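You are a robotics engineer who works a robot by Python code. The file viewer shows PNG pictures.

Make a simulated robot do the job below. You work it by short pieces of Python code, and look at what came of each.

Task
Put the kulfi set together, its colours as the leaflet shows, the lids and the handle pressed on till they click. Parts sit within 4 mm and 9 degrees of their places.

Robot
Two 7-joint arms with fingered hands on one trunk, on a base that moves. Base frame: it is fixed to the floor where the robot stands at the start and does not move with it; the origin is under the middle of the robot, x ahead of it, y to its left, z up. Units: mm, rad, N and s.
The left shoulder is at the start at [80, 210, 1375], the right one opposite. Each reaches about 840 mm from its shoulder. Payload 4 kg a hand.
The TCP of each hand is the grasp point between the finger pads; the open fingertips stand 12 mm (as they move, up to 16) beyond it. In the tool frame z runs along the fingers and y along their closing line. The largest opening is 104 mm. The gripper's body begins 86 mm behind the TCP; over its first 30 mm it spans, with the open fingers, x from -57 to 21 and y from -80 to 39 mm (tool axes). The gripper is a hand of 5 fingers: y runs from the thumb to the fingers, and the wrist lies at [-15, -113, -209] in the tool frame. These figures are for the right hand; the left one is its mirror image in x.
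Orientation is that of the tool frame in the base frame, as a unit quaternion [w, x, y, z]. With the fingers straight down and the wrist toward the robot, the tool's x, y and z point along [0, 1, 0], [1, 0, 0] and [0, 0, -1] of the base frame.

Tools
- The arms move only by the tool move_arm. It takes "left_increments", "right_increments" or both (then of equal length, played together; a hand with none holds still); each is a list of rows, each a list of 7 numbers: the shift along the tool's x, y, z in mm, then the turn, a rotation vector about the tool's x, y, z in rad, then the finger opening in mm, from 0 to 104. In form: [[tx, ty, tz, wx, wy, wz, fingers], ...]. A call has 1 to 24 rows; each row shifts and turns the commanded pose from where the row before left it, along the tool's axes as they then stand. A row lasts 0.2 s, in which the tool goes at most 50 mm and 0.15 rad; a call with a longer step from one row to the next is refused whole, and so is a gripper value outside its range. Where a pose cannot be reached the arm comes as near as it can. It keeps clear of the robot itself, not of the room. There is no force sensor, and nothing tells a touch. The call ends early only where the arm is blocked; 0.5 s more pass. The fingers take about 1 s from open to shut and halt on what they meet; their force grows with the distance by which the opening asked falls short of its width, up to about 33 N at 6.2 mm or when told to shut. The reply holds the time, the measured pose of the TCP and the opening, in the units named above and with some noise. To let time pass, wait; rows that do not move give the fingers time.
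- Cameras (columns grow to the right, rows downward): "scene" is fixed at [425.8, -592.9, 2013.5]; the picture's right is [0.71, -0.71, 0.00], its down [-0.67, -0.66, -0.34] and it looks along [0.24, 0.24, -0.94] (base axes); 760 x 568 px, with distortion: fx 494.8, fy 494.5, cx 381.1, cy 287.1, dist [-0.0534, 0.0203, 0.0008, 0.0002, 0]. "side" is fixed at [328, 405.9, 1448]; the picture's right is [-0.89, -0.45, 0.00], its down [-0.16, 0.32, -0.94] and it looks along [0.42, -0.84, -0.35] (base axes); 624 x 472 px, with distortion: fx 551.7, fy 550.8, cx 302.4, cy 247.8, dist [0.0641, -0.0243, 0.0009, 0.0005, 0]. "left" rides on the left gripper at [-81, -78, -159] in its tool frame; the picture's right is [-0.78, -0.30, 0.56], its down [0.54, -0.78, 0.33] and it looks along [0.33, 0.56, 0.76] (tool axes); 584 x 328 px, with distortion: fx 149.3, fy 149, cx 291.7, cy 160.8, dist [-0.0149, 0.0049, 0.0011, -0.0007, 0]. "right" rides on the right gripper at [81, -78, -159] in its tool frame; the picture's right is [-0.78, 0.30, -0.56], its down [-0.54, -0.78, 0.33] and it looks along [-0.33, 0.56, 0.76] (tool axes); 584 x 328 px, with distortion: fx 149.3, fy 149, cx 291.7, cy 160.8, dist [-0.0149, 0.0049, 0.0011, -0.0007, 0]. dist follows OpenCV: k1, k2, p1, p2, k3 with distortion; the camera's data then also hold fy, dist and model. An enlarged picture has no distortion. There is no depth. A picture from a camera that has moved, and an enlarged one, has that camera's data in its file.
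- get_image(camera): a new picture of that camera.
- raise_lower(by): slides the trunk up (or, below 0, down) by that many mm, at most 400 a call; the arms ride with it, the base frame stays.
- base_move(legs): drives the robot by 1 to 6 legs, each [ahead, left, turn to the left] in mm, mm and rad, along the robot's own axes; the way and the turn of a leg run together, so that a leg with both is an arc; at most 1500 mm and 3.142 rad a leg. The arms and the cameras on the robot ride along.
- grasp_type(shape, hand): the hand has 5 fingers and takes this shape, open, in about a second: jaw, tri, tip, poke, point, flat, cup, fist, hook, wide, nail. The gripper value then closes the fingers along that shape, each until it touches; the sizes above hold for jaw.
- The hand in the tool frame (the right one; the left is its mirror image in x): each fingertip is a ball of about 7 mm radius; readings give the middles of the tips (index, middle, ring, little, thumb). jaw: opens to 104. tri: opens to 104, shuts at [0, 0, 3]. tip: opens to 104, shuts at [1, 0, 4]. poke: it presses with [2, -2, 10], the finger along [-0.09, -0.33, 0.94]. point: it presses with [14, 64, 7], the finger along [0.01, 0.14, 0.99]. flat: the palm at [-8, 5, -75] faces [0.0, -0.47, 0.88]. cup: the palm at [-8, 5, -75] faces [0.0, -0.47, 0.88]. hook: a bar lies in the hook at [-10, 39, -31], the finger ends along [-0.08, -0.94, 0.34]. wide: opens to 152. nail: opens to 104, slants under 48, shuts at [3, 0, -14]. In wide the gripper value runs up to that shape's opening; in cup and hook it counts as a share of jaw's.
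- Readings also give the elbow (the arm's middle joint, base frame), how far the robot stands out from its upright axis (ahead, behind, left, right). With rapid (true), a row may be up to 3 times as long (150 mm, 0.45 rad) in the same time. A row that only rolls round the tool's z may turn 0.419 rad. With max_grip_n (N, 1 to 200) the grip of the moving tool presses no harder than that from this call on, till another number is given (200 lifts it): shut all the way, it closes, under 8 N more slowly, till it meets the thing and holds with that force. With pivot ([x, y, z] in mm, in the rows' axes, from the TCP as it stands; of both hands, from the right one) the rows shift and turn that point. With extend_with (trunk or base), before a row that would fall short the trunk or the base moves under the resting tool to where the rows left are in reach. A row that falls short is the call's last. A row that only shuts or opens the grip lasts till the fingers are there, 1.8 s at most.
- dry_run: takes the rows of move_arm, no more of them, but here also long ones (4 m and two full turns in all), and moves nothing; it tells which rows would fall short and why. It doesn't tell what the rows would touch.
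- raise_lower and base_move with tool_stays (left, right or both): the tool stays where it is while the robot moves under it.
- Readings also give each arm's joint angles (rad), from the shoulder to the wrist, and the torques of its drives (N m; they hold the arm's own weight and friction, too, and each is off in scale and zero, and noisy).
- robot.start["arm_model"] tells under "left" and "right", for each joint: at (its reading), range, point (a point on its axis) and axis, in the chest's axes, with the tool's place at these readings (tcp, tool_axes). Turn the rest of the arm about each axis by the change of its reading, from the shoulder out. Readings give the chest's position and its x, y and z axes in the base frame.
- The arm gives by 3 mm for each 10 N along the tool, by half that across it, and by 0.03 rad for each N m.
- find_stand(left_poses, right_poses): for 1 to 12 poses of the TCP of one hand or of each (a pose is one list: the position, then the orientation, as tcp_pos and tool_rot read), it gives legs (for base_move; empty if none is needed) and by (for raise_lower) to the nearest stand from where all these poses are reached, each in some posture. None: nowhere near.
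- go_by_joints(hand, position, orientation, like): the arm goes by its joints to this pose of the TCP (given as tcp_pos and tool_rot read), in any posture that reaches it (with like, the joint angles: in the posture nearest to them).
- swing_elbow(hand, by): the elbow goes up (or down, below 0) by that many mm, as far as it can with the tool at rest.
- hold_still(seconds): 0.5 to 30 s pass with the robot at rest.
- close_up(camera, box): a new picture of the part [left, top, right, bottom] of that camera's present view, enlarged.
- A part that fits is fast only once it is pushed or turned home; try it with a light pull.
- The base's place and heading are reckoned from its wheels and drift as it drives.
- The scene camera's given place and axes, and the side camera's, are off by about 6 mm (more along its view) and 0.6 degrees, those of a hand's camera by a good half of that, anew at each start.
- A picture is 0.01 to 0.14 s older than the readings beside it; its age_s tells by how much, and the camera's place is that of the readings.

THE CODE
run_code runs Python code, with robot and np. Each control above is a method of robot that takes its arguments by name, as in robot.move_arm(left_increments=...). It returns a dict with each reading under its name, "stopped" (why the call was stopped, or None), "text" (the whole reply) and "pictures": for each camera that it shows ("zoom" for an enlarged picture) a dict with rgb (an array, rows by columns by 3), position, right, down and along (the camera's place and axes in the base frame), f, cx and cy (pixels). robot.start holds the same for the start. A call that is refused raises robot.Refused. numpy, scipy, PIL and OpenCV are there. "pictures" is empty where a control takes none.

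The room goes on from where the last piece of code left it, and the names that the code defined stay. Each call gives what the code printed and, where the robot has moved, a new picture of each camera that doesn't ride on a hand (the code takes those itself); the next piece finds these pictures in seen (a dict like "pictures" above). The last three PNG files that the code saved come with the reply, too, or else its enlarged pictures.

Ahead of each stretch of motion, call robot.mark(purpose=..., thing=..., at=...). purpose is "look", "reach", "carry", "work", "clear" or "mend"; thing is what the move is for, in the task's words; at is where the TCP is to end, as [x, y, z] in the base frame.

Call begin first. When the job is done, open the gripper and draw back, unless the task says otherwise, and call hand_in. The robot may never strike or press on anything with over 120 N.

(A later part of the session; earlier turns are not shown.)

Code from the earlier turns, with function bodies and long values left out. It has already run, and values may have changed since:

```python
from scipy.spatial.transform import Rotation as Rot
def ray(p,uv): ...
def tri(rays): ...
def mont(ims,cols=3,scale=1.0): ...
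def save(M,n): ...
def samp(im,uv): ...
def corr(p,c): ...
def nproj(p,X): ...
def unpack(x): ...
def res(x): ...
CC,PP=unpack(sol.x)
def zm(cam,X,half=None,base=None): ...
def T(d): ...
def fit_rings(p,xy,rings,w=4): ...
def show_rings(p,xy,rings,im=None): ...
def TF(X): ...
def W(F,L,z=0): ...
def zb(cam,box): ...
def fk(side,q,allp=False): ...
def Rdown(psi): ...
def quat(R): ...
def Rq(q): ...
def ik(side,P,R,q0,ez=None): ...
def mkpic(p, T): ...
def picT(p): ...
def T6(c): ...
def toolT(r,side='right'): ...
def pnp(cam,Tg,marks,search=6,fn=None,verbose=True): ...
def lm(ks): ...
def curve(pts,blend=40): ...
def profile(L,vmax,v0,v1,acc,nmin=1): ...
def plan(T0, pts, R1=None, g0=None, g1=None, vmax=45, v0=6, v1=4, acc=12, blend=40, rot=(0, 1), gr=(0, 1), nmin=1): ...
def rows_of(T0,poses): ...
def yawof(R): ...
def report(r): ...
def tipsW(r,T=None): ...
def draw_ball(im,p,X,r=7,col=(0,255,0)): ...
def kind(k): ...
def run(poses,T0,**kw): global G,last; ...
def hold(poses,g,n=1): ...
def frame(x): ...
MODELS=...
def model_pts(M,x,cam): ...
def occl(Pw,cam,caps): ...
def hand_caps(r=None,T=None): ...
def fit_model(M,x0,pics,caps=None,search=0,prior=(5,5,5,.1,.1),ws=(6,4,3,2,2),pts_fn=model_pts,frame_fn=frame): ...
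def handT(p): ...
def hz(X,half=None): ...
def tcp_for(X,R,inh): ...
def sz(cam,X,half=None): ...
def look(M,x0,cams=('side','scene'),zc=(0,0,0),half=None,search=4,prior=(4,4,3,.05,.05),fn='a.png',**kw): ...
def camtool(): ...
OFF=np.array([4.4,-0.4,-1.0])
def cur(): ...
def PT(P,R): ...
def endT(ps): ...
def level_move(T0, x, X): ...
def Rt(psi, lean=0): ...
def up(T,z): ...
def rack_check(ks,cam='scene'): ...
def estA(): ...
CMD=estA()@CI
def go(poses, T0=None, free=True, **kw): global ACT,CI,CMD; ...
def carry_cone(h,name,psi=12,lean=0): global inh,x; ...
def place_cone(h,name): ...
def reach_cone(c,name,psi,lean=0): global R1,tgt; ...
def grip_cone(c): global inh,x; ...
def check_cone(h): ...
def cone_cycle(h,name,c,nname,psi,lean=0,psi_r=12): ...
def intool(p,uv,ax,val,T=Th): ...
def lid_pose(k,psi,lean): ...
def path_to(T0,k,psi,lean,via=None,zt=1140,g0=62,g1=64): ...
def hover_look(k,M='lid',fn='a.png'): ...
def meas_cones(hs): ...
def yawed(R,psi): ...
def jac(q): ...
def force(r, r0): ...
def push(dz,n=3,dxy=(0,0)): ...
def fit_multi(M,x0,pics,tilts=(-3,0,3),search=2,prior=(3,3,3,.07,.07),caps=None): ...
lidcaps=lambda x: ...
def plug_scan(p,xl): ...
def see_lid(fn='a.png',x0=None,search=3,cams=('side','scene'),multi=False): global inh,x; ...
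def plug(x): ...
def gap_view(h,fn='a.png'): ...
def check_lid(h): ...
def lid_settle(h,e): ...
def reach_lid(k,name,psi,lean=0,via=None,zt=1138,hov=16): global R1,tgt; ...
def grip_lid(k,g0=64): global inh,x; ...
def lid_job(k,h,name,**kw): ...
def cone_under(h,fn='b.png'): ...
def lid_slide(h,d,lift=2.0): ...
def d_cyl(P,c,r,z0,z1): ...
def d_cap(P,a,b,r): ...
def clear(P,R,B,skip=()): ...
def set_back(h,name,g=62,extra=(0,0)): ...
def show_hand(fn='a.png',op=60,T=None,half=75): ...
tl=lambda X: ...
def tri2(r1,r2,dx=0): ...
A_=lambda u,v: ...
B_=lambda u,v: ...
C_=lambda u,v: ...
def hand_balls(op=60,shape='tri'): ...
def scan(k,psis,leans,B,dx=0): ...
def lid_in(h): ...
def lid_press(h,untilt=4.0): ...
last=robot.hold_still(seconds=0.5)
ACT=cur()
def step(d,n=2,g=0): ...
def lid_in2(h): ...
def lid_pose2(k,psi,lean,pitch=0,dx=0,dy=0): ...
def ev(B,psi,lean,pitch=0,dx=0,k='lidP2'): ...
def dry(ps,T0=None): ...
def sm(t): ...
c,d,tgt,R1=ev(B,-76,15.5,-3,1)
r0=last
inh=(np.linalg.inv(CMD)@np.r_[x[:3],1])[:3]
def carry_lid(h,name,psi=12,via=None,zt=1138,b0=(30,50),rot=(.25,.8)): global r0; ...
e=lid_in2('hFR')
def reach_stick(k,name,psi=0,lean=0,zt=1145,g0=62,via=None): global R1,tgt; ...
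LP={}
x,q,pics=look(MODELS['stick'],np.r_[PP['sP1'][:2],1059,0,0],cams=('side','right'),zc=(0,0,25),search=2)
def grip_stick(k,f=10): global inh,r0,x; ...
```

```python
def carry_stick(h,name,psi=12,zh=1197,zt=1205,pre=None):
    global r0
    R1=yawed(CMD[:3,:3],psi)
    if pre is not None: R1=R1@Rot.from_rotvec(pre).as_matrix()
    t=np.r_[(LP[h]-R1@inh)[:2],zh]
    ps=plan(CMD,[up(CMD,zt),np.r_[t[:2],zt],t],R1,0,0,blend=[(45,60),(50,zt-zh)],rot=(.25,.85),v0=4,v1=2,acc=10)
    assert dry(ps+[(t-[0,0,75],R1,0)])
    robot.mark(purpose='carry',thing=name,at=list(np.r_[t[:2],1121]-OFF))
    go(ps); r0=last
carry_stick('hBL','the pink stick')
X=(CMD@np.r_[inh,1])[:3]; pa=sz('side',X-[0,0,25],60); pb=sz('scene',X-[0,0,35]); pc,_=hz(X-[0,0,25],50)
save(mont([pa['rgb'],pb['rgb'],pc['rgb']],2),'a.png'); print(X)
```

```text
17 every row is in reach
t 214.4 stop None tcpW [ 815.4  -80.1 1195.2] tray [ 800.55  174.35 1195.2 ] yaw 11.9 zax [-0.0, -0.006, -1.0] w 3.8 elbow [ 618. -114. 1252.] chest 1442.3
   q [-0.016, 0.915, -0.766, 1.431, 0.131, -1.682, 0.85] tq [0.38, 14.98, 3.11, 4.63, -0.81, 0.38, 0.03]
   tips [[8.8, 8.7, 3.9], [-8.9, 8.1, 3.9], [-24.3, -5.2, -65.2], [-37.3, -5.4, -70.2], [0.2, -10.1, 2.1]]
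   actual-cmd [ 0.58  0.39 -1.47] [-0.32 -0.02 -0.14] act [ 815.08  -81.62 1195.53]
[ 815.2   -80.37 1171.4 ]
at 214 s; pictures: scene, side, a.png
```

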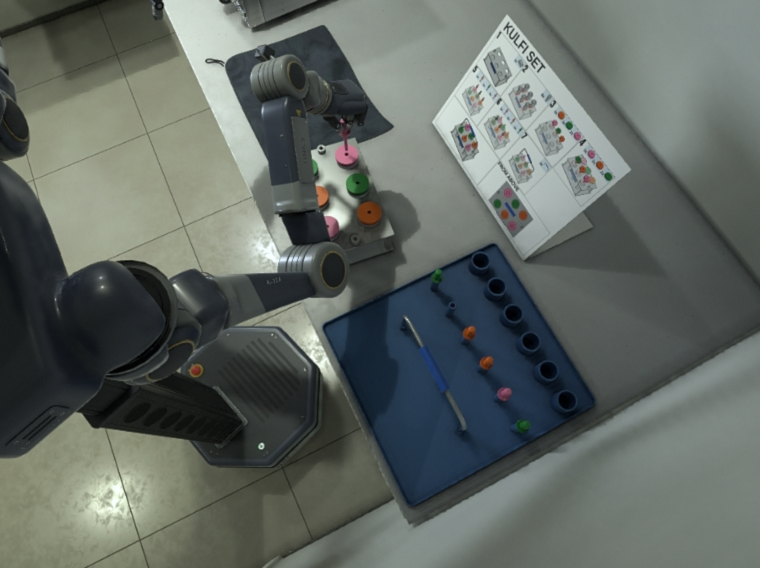

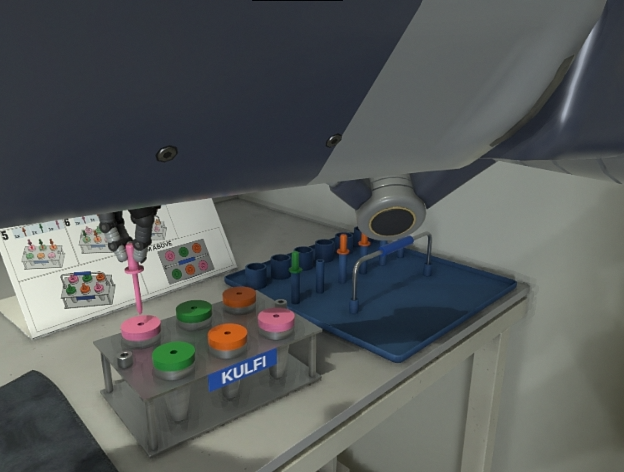

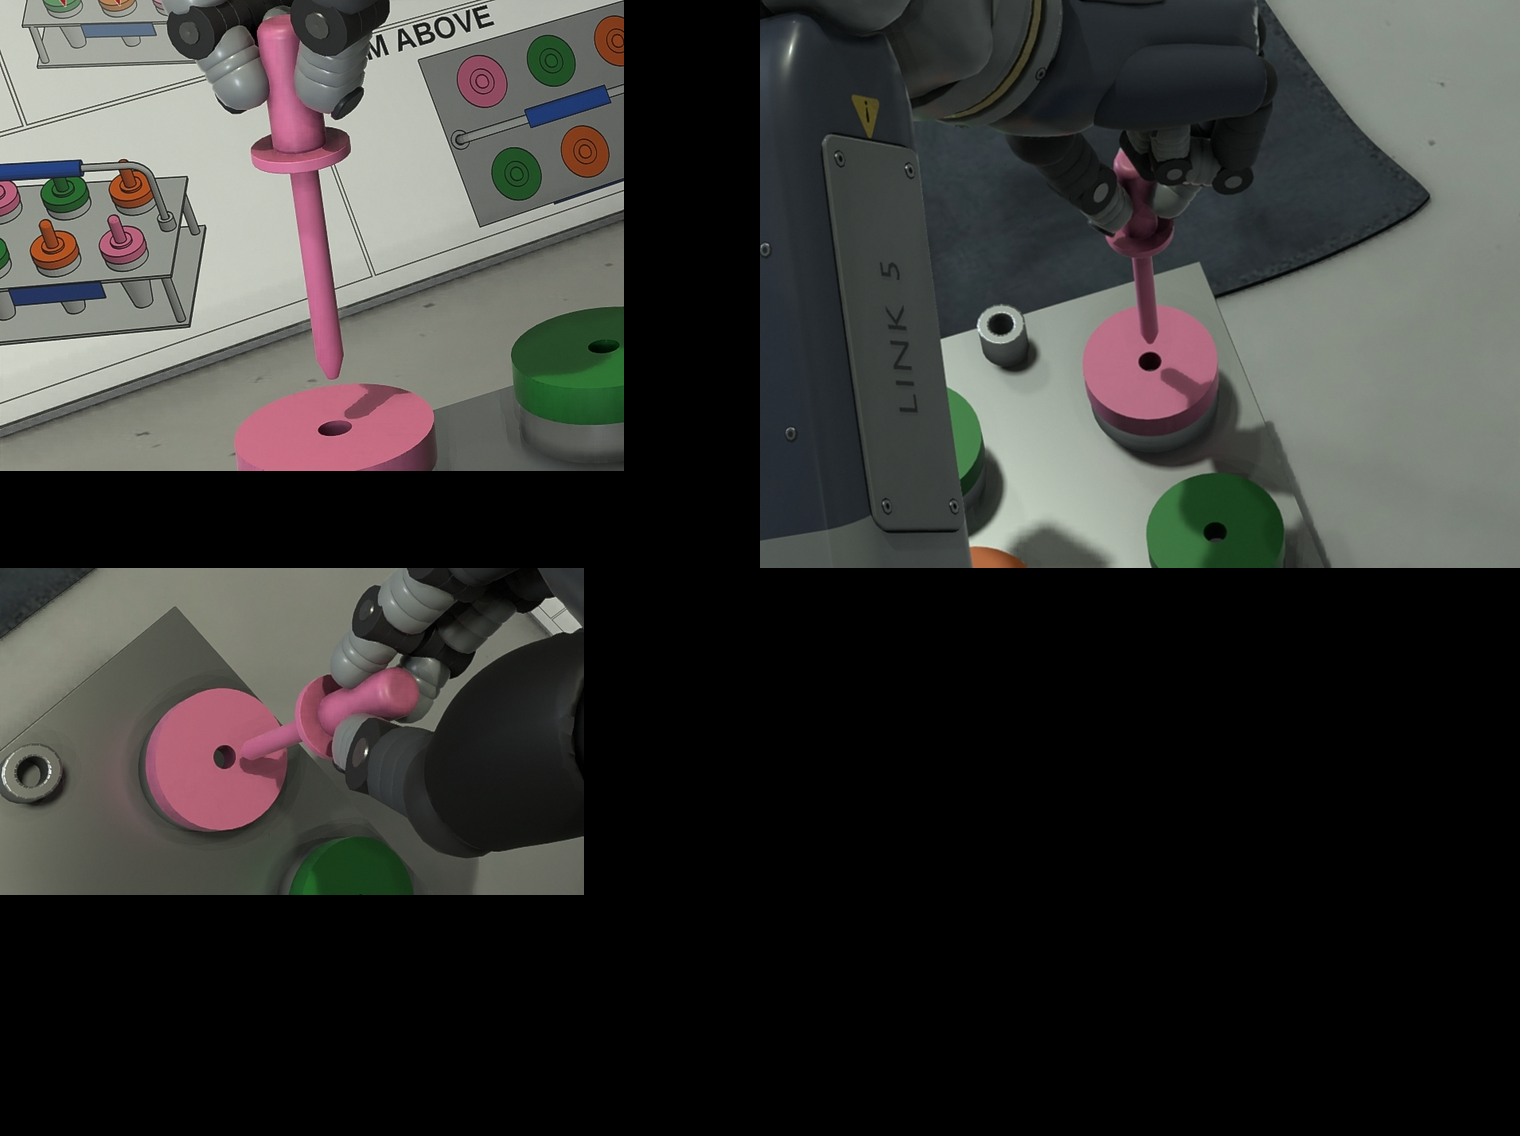

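```python
tp_,e_=tri([ray(pa,(334,376)),ray(pb,(389,341))]); print(tp_,e_,tp_-LP['hBL'])
MODELS['stick']=dict(rings=[(12,0),(12,-3)],segs=[(6,3,6,28),(3.5,-8,3.5,-56),(3.3,-58.5,2.0,-62.5)],solid=[(12,-3,0),(6,0,31),(3.4,-57,-3)])
LS=63.3
def see_stick(h,x0=None,fn='a.png',tilts=(-3,0,3)):
    global x,inh
    if x0 is None: x0=np.r_[(CMD@np.r_[inh,1])[:3],0,0]
    pics=[sz('side',x0[:3]-[0,0,25],55),sz('scene',x0[:3]-[0,0,35])]
    x,q,ims=fit_model(MODELS['stick'],x0,pics,hand_caps(T=CMD),search=4,prior=(3,3,3,.05,.05),ws=(8,6,4,3,2,2))
    if q[0]<.8 or q[1]<.5:
        r_=fit_multi(MODELS['stick'],x,pics,tilts=tilts,caps=hand_caps(T=CMD))
        if sum(r_[1])>sum(q): x,q,ims=r_
    if fn: save(mont(ims,2),fn)
    tip=x[:3]-LS*frame(x)[1][:,2]; inh=(np.linalg.inv(CMD)@np.r_[x[:3],1])[:3]
    print('collar',x[:3],'tilt',np.degrees(x[3:]),q,'tip-hole',tip-LP[h],'inh',inh); return tip-LP[h]
e=see_stick('hBL')
```

```text
[ 814.44  -82.06 1106.29] [0.1, 0.1] [-0.44 -1.57 14.38]
collar [ 816.44  -81.36 1171.06] tilt [-0.39  1.52] [0.84, 0.69] tip-hole [-0.12 -1.3  15.88] inh [ 0.69  1.57 25.19]
at 214 s; pictures: a.png
```

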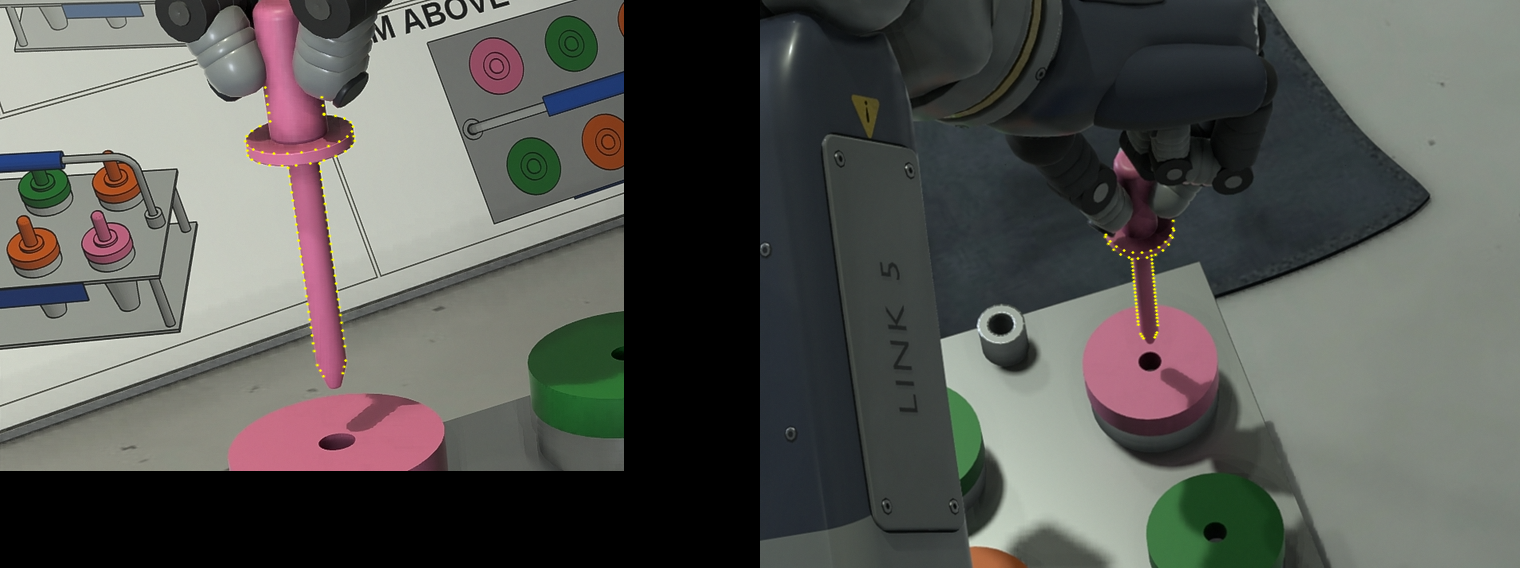

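```python
MODELS['stick']=dict(rings=[(12,0),(12,-3)],segs=[(6,3,6,28),(3.5,-8,3.5,-57),(3.2,-60,1.9,-64)],solid=[(12,-3,0),(6,0,31),(3.4,-58,-3)]); LS=64.8
MODELS['stick_in']=dict(rings=[(12,0),(12,-3)],segs=[(6,3,6,28),(3.5,-8,3.5,-38)],solid=[(12,-3,0),(6,0,31),(3.4,-58,-3)])
def stick_in(h,name,level=False):
    global x
    n=frame(x)[1][:,2]; tip=x[:3]-LS*n; P_=CMD[:3,3].copy(); R_=CMD[:3,:3].copy(); H=tip[2]-LP[h][2]
    zs=([(H+4)/2] if H>9 else [])+[min(4,H),0,-5,-12]
    ps=[(P_+(LP[h]+n*z*(1 if z<0 else 0)+[0,0,z*(z>=0)]-tip)*np.r_[[.7 if (i==0 and H>9) else 1]*2,1],R_,0) for i,z in enumerate(zs)]
    go(ps,free=False); F=force(last,r0); print('F',F)
    x0=np.r_[x[:3]+CMD[:3,3]-P_,x[3:]]; pics=[sz('side',x0[:3]-[0,0,25],55),sz('scene',x0[:3]-[0,0,35])]
    x,q,ims=fit_model(MODELS['stick_in'],x0,pics,hand_caps(T=CMD),search=3,prior=(3,3,3,.05,.05),ws=(8,6,4,3,2,2)); save(mont(ims,2),'b.png')
    n=frame(x)[1][:,2]; at=x[:3]-n*(x[2]-LP[h][2])/n[2]; print('collar moved vs plan',x[:3]-x0[:3],'tilt',np.degrees(x[3:]),q,'axis at lid top',(at-LP[h])[:2])
    ok=q[0]>.6 and np.linalg.norm((at-LP[h])[:2])<2.2 and x[2]-x0[2]<3 and F[2]<4
    if not ok: print('NOT IN'); return False
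    d=LP[h]+[0,0,3+1.0]-x[:3]; ps=plan(CMD,[CMD[:3,3]+d],None,0,0,vmax=16,v0=8,v1=2,acc=6)
    go(ps+[(ps[-1][0],ps[-1][1],30)],free=False); print('F',force(last,r0))
    robot.mark(purpose='clear',thing=name,at=list(up(CMD,1160)-OFF)); return True
MODELS['stick_on']=dict(rings=[(12,0)],segs=[(6,3,6,28)],solid=[(12,-3,0),(6,0,31)])
def check_stick(h,fn=None):
    x_,q,pics=look(MODELS['stick_on'],np.r_[LP[h]+[0,0,3],0,0],zc=(0,0,10),search=2,fn=fn); print('stick on',h,x_[:3]-LP[h],np.degrees(x_[3:]),q)
x=np.r_[x[:3],x[3:]]; ok=stick_in('hBL','the pink stick')
```

```text
t 215.9 stop None tcpW [ 812.4  -79.8 1168.7] tray [ 797.6   173.71 1168.7 ] yaw 11.9 zax [-0.0, -0.006, -1.0] w 3.6 elbow [ 605. -117. 1234.] chest 1442.3
   q [-0.009, 0.857, -0.785, 1.422, 0.096, -1.625, 0.864] tq [-0.19, 14.59, 2.74, 4.77, -0.91, 0.26, 0.09]
   tips [[8.8, 8.7, 3.9], [-8.9, 8.1, 3.9], [-24.3, -5.2, -65.2], [-37.3, -5.4, -70.2], [0.2, -10.1, 2.1]]
   actual-cmd [-1.58  0.21 -0.92] [-0.29 -0.18 -0.  ] act [ 813.09  -80.41 1168.95]
F [ 0.73 -0.24  0.13]
collar moved vs plan [-1.28 -0.56 -0.43] tilt [-0.1   1.16] [0.83, 0.62] axis at lid top [-0.94 -0.29]
t 218.5 stop None tcpW [ 813.6  -79.5 1120.5] tray [ 798.65  174.37 1120.5 ] yaw 11.9 zax [-0.002, -0.007, -1.0] w 28.8 elbow [ 591. -128. 1219.] chest 1442.3
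   q [0.014, 0.778, -0.836, 1.37, 0.059, -1.506, 0.897] tq [0.04, 14.41, 2.84, 4.84, -0.88, 0.29, 0.04]
   tips [[9.1, 21.2, 3.7], [-8.8, 21.8, 4.3], [-25.5, -5.7, -56.3], [-36.7, -7.0, -61.7], [-0.1, -22.8, 2.8]]
   actual-cmd [-1.31 -0.22 -0.03] [-0.19 -0.09 -0.  ] act [ 813.25  -80.65 1121.5 ]
F [ 0.74 -0.09  0.18]
at 218 s; pictures: scene, side, b.png
```

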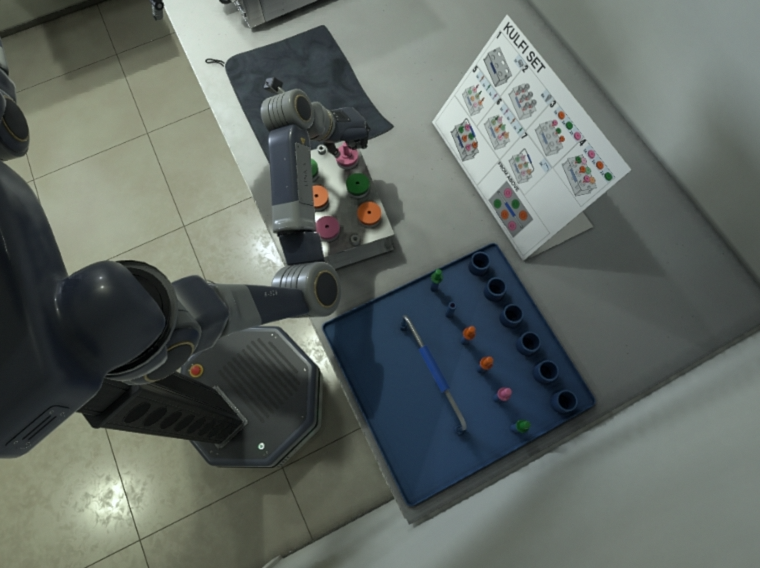

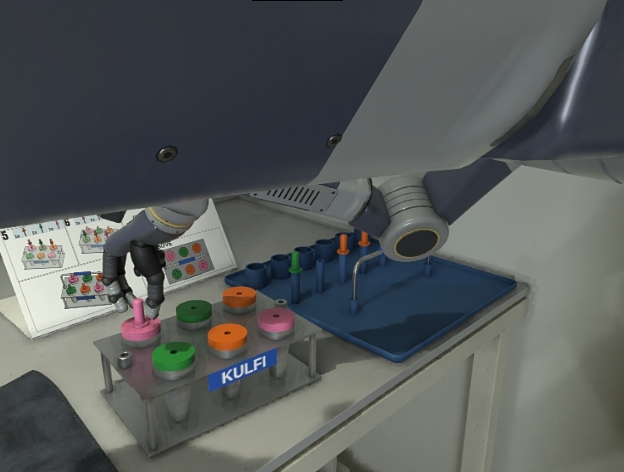

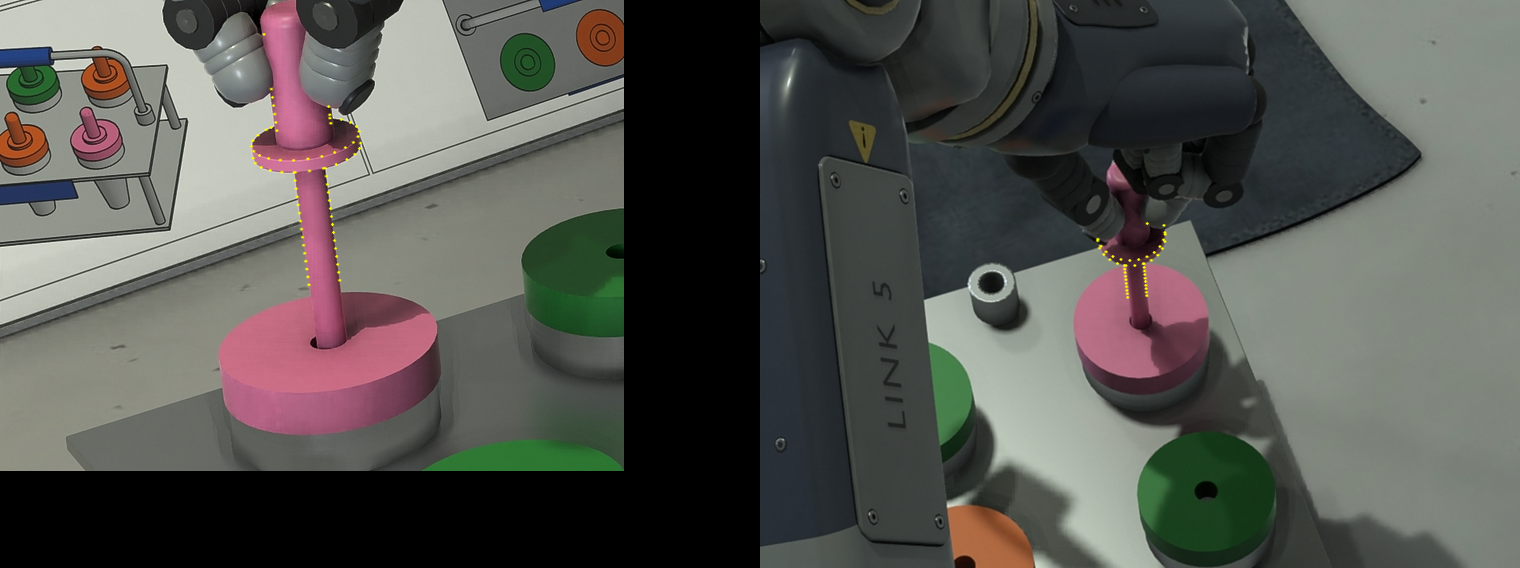

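```python
def stick_job(k,h,colour,prev,psi=0,lean=0,psi_r=12,via=None):
    reach_stick(k,'a %s stick'%colour,psi,lean,zt=1165,g0=30,via=via); check_stick(prev); LP[h]=check_lid(h)[:3]
    assert np.linalg.norm((ACT[:3,3]-tgt)[:2])<5
    grip_stick(k); assert 1.5<last['right_width']<9
    inh[:]=[.7,1.3,25.1] if lean==0 else inh
    carry_stick(h,'the %s stick'%colour,psi_r,zh=1191,zt=1204); e=see_stick(h)
    assert np.linalg.norm(e[:2])<7 and e[2]>1 and np.linalg.norm(x[3:])<np.radians(4)
    return stick_in(h,'the %s stick'%colour)
ok=stick_job('sG1','hBM','green','hBL')
```

```text
14 every row is in reach
t 222.3 stop None tcpW [ 752.  -408.9 1106.6] tray [ 841.26 -158.02 1106.6 ] yaw 0.1 zax [0.002, 0.004, -1.0] w 32.1 elbow [ 475. -238. 1161.] chest 1443.4
   q [0.873, 0.401, -0.691, 1.752, 0.15, -1.419, 0.206] tq [-0.37, 10.69, 2.15, 5.01, -0.29, 0.49, 0.1]
   tips [[9.6, 23.7, 3.5], [-8.5, 24.7, 4.1], [-24.8, -6.7, -55.0], [-36.7, -7.0, -61.7], [-0.6, -24.1, 3.0]]
   actual-cmd [-0.94  0.6   0.04] [ 0.16 -0.15  0.03] act [ 752.62 -409.09 1107.04]
hover err [-0.94  0.6   0.04]
stick on hBL [0.77 0.87 2.55] [0.37 0.49] [0.7, 0.83]
lid on hBM [ 781.54 -150.21 1091.88] [0.19 0.44] [0.79, 0.78] off the hole [-0.53  0.  ]
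t 225.1 stop None tcpW [ 753.7 -410.  1084.8] tray [ 843.21 -158.54 1084.8 ] yaw 0.1 zax [0.002, 0.004, -1.0] w 3.9 elbow [ 465. -234. 1155.] chest 1443.4
   q [0.878, 0.363, -0.693, 1.71, 0.131, -1.346, 0.188] tq [0.13, 9.41, 2.04, 5.65, -0.27, 0.48, 0.07]
   tips [[9.0, 8.7, 3.9], [-9.2, 8.7, 3.6], [-24.6, -6.9, -61.9], [-36.0, -7.2, -67.9], [0.7, -8.8, 2.4]]
   actual-cmd [0.47 0.33 0.07] [ 0.21 -0.14  0.03] act [ 754.32 -409.56 1085.05]
[-0.16 -1.27  0.42] [-0.36  0.32] [0.52, 0.32]
collar in hand [-1.28  1.81 25.56]
14 every row is in reach
t 228.6 stop None tcpW [ 780.7 -149.9 1188.6] tray [ 788.98   97.26 1188.6 ] yaw 12.0 zax [-0.003, 0.003, -1.0] w 4.8 elbow [ 594. -167. 1218.] chest 1443.1
   q [0.215, 0.764, -0.812, 1.696, 0.136, -1.73, 0.75] tq [0.47, 12.53, 3.19, 4.91, -0.66, 0.36, -0.03]
   tips [[8.8, 7.9, 4.4], [-8.9, 9.5, 3.7], [-24.8, -4.0, -65.1], [-36.8, -5.1, -70.8], [0.0, -9.0, 3.0]]
   actual-cmd [ 1.33 -0.04 -1.96] [ 0.01 -0.05  0.01] act [ 781.5  -150.83 1189.04]
collar [ 782.32 -151.05 1164.09] tilt [1.1  1.54] [0.82, 0.63] tip-hole [-0.96  0.41  7.45] inh [-0.1   1.78 26.31]
t 229.7 stop None tcpW [ 780.3 -150.6 1168.6] tray [ 788.81   96.48 1168.6 ] yaw 12.0 zax [-0.003, 0.003, -1.0] w 4.8 elbow [ 585. -173. 1210.] chest 1443.1
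   q [0.23, 0.717, -0.831, 1.686, 0.108, -1.677, 0.747] tq [0.07, 12.07, 2.64, 4.33, -0.82, 0.45, 0.08]
   tips [[8.8, 7.9, 4.4], [-8.9, 9.5, 3.7], [-24.8, -4.0, -65.1], [-36.8, -5.1, -70.8], [0.0, -9.0, 3.0]]
   actual-cmd [-0.81 -0.85 -0.4 ] [0.12 0.07 0.1 ] act [ 780.38 -151.78 1170.56]
F [-1.51 -0.67  2.03]
collar moved vs plan [-0.67 -0.99  0.49] tilt [1.46 1.67] [0.82, 0.6] axis at lid top [-0.8  -0.65]
t 232.1 stop None tcpW [ 778.7 -149.2 1121.6] tray [ 786.86   97.32 1121.6 ] yaw 12.0 zax [-0.003, 0.003, -1.0] w 30.6 elbow [ 557. -182. 1189.] chest 1443.1
   q [0.255, 0.607, -0.871, 1.639, 0.033, -1.548, 0.754] tq [0.07, 11.61, 2.72, 5.06, -0.73, 0.42, 0.08]
   tips [[9.1, 22.1, 3.2], [-8.4, 21.3, 3.9], [-25.2, -7.2, -57.4], [-35.8, -8.9, -62.6], [0.1, -22.8, 3.1]]
   actual-cmd [-0.45  0.54  0.58] [ 0.03 -0.07 -0.01] act [ 780.   -148.38 1122.28]
F [ 0.09 -0.7   0.95]
at 232 s; pictures: scene, side, a.png, b.png
```

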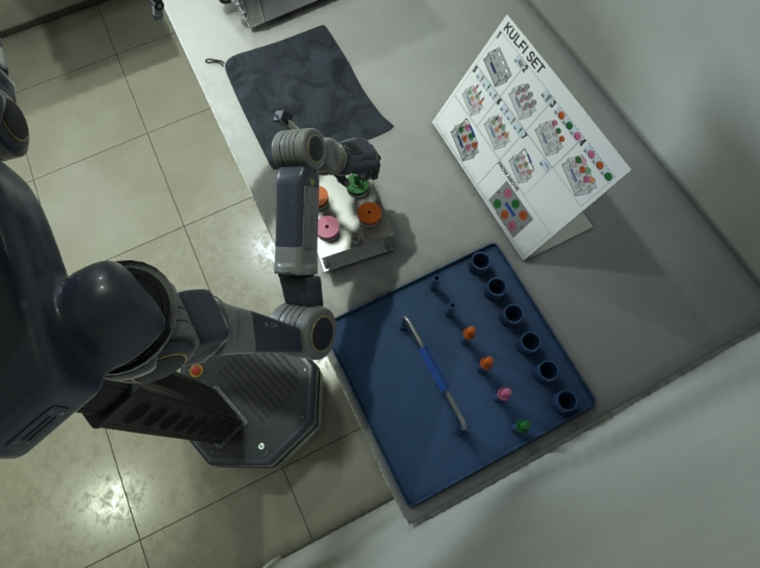

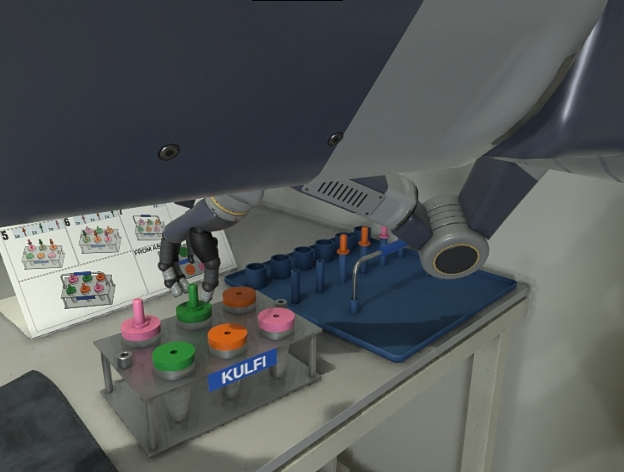

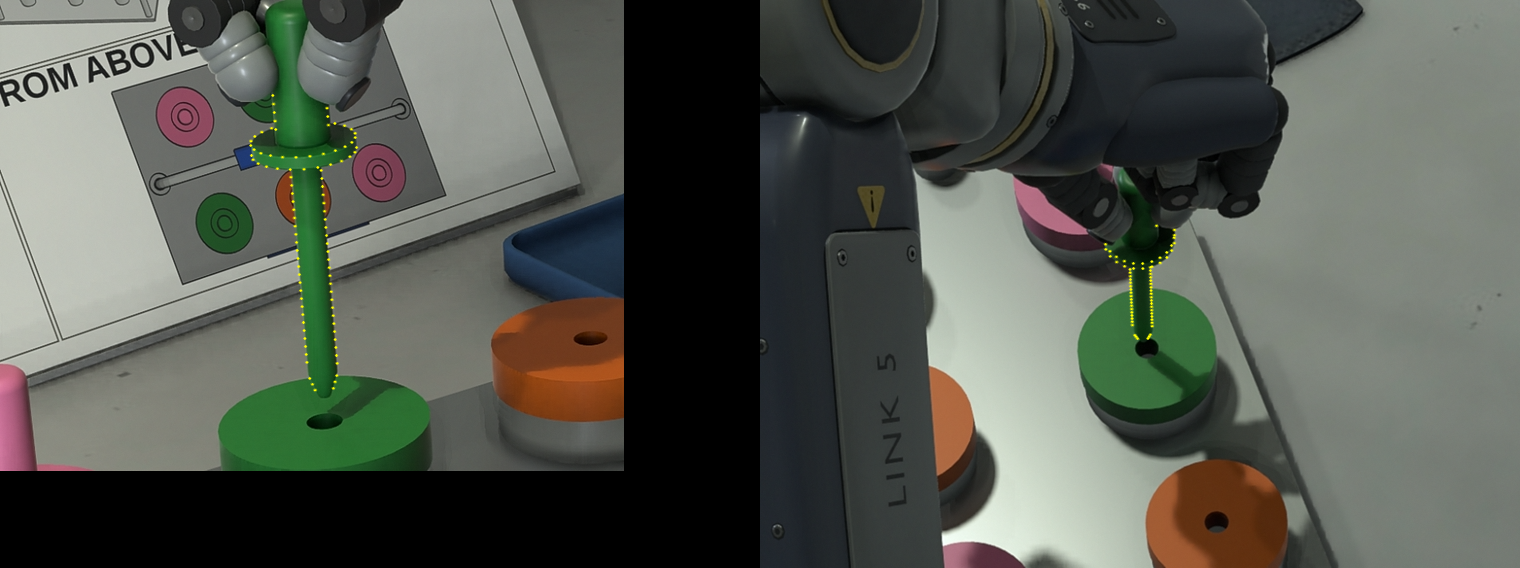

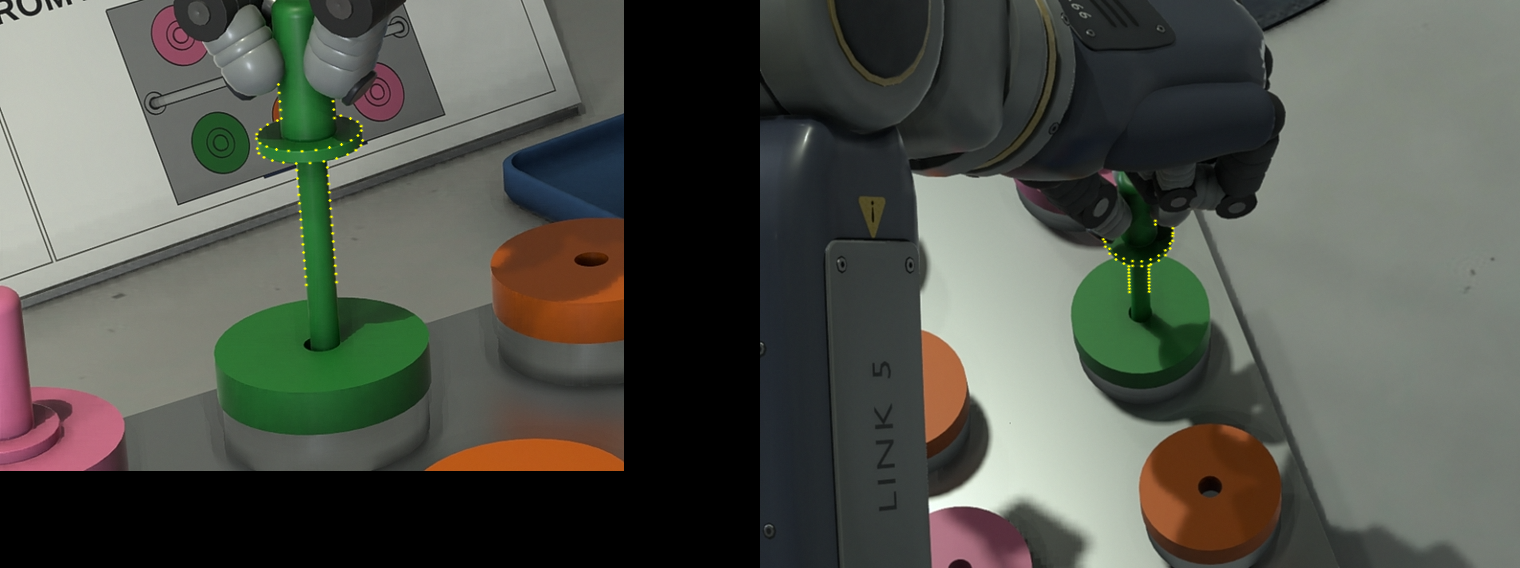

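```python
ok=stick_job('sO1','hBR','orange','hBM')
```

```text
15 every row is in reach
t 236.1 stop None tcpW [ 712.3 -536.2 1107.1] tray [ 842.6  -291.36 1107.1 ] yaw 0.1 zax [0.0, 0.0, -1.0] w 34.3 elbow [ 468. -268. 1171.] chest 1443.9
   q [1.141, 0.468, -0.579, 1.642, 0.384, -1.388, -0.159] tq [-0.08, 11.53, 2.3, 5.29, -0.13, 0.51, 0.11]
   tips [[9.4, 23.6, 4.3], [-7.3, 23.9, 4.0], [-24.9, -7.1, -54.8], [-35.2, -8.8, -61.3], [-1.3, -24.6, 3.0]]
   actual-cmd [-0.79 -1.72  0.39] [-0.17 -0.1   0.14] act [ 712.17 -537.12 1107.39]
hover err [-0.79 -1.72  0.39]
stick on hBM [-0.94  0.31  2.84] [0.2  0.55] [0.6, 0.8]
lid on hBR [ 750.37 -218.4  1091.96] [0.14 0.35] [0.8, 0.75] off the hole [0.28 0.69]
t 239.1 stop None tcpW [ 711.5 -535.3 1084.2] tray [ 841.56 -290.75 1084.2 ] yaw 0.1 zax [-0.0, -0.003, -1.0] w 5.6 elbow [ 458. -259. 1163.] chest 1443.9
   q [1.143, 0.422, -0.585, 1.614, 0.365, -1.323, -0.185] tq [0.14, 10.88, 2.0, 5.55, -0.03, 0.48, 0.07]
   tips [[9.0, 9.9, 4.5], [-8.6, 5.5, 3.2], [-25.1, -6.2, -64.5], [-35.9, -5.5, -69.1], [0.2, -9.9, 2.4]]
   actual-cmd [-0.13 -0.48  0.3 ] [-0.16 -0.14  0.19] act [ 713.07 -535.34 1085.2 ]
[-1.06 -0.28  0.06] [-1.79  1.13] [0.41, 0.36]
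collar in hand [-1.06  0.95 25.94]
15 every row is in reach
t 243.0 stop None tcpW [ 747.2 -218.3 1188.5] tray [ 778.12   21.88 1188.5 ] yaw 11.9 zax [0.002, 0.007, -1.0] w 5.6 elbow [ 559. -211. 1195.] chest 1441.5
   q [0.456, 0.648, -0.833, 1.901, 0.168, -1.759, 0.602] tq [0.15, 10.99, 2.59, 4.42, -0.66, 0.45, 0.02]
   tips [[9.0, 9.9, 4.5], [-9.6, 6.9, 2.9], [-24.9, -4.4, -64.9], [-37.0, -5.3, -70.7], [0.2, -9.9, 2.4]]
   actual-cmd [-0.33 -0.1  -0.29] [ 0.22 -0.15 -0.13] act [ 748.66 -219.05 1190.71]
collar [ 749.3  -218.06 1164.81] tilt [-0.6   1.14] [0.84, 0.6] tip-hole [-2.35 -0.34  8.07] inh [ 0.97  0.26 26.16]
t 244.1 stop None tcpW [ 751.  -218.3 1170.2] tray [ 781.74   23.05 1170.2 ] yaw 11.7 zax [0.002, 0.007, -1.0] w 6.5 elbow [ 547. -210. 1186.] chest 1441.5
   q [0.473, 0.597, -0.855, 1.876, 0.133, -1.696, 0.588] tq [0.89, 10.05, 2.34, 4.74, -0.7, 0.5, 0.0]
   tips [[9.0, 9.9, 4.5], [-9.6, 6.9, 2.9], [-24.9, -4.4, -64.9], [-37.0, -5.3, -70.7], [0.2, -9.9, 2.4]]
   actual-cmd [ 0.89 -0.28  0.14] [ 0.2  -0.14 -0.2 ] act [ 751.91 -219.06 1171.05]
F [0.29 0.35 0.71]
collar moved vs plan [ 0.71 -0.4   0.93] tilt [-0.52  1.77] [0.82, 0.64] axis at lid top [ 0.1  -0.33]
t 246.6 stop None tcpW [ 750.1 -218.8 1121.5] tray [ 781.03   22.3  1121.5 ] yaw 11.7 zax [0.002, 0.007, -1.0] w 28.6 elbow [ 511. -216. 1171.] chest 1441.8
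   q [0.548, 0.466, -0.935, 1.829, 0.052, -1.538, 0.569] tq [0.25, 9.56, 2.33, 4.85, -0.58, 0.46, 0.06]
   tips [[9.1, 21.9, 3.7], [-9.5, 21.4, 3.9], [-25.1, -6.7, -56.7], [-37.2, -7.8, -63.7], [0.4, -22.9, 3.1]]
   actual-cmd [ 1.21 -0.76  0.41] [ 0.22 -0.13 -0.2 ] act [ 750.48 -219.7  1121.6 ]
F [ 1.11 -0.49  0.46]
at 247 s; pictures: scene, side, a.png, b.png
```

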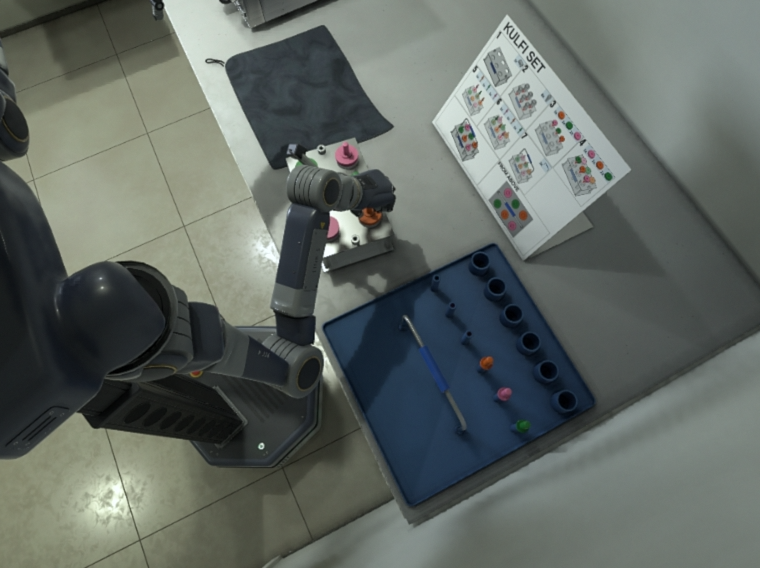

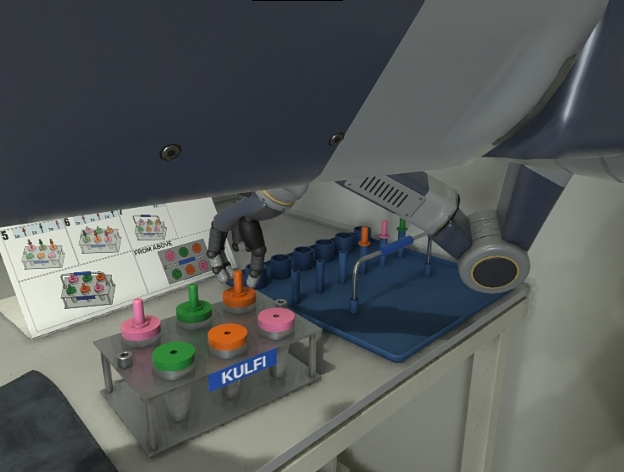

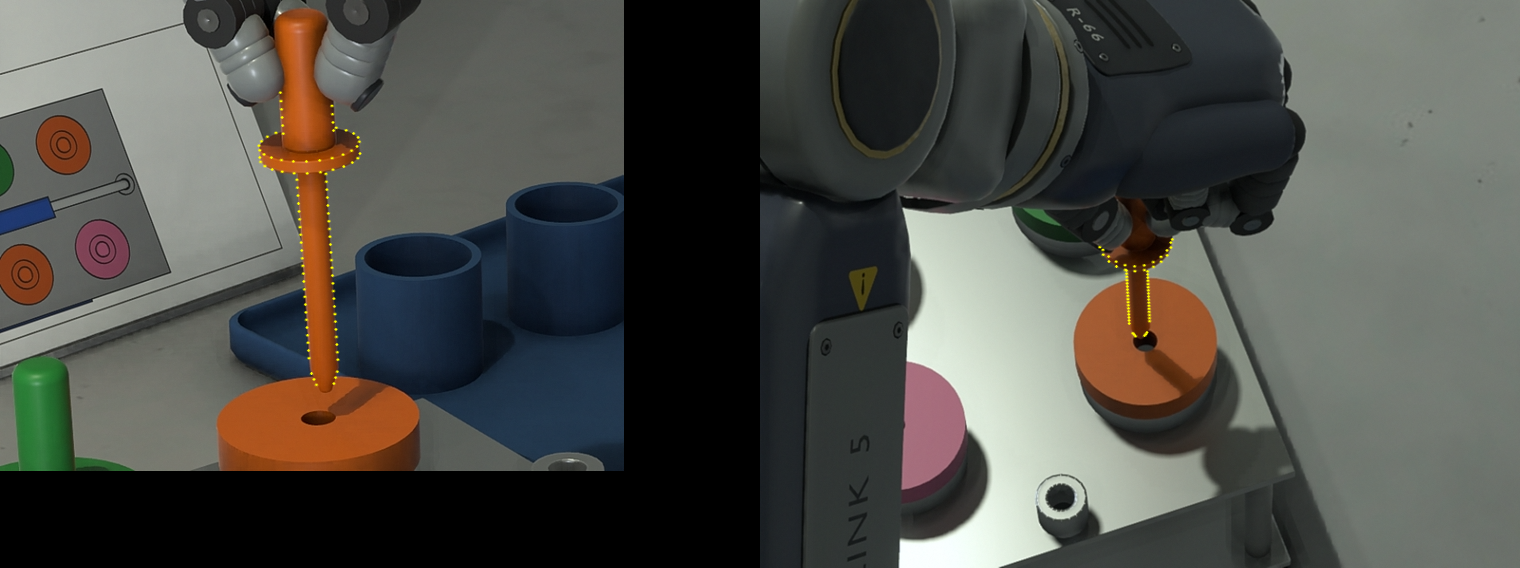

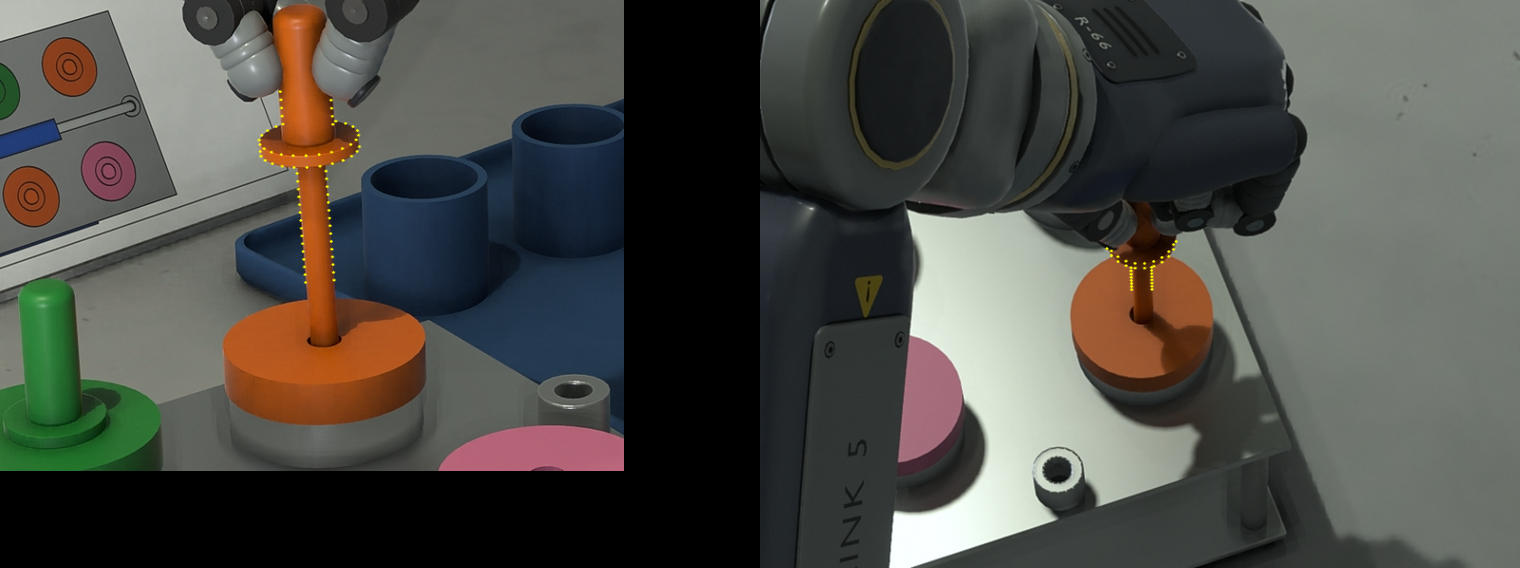

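```python
a=robot.get_image(camera='scene')['pictures']['scene']['rgb']; b=robot.get_image(camera='side')['pictures']['side']['rgb']
from PIL import Image
Image.fromarray(a).resize((1520,1136),Image.LANCZOS).save('a.png'); Image.fromarray(b).resize((1248,944),Image.LANCZOS).save('b.png')
print(MODELS.keys())
```

```text
dict_keys(['cone', 'lid', 'stick', 'cone0', 'lidcone', 'cone1', 'stick_in', 'stick_on'])
at 247 s; pictures: a.png, b.png
```

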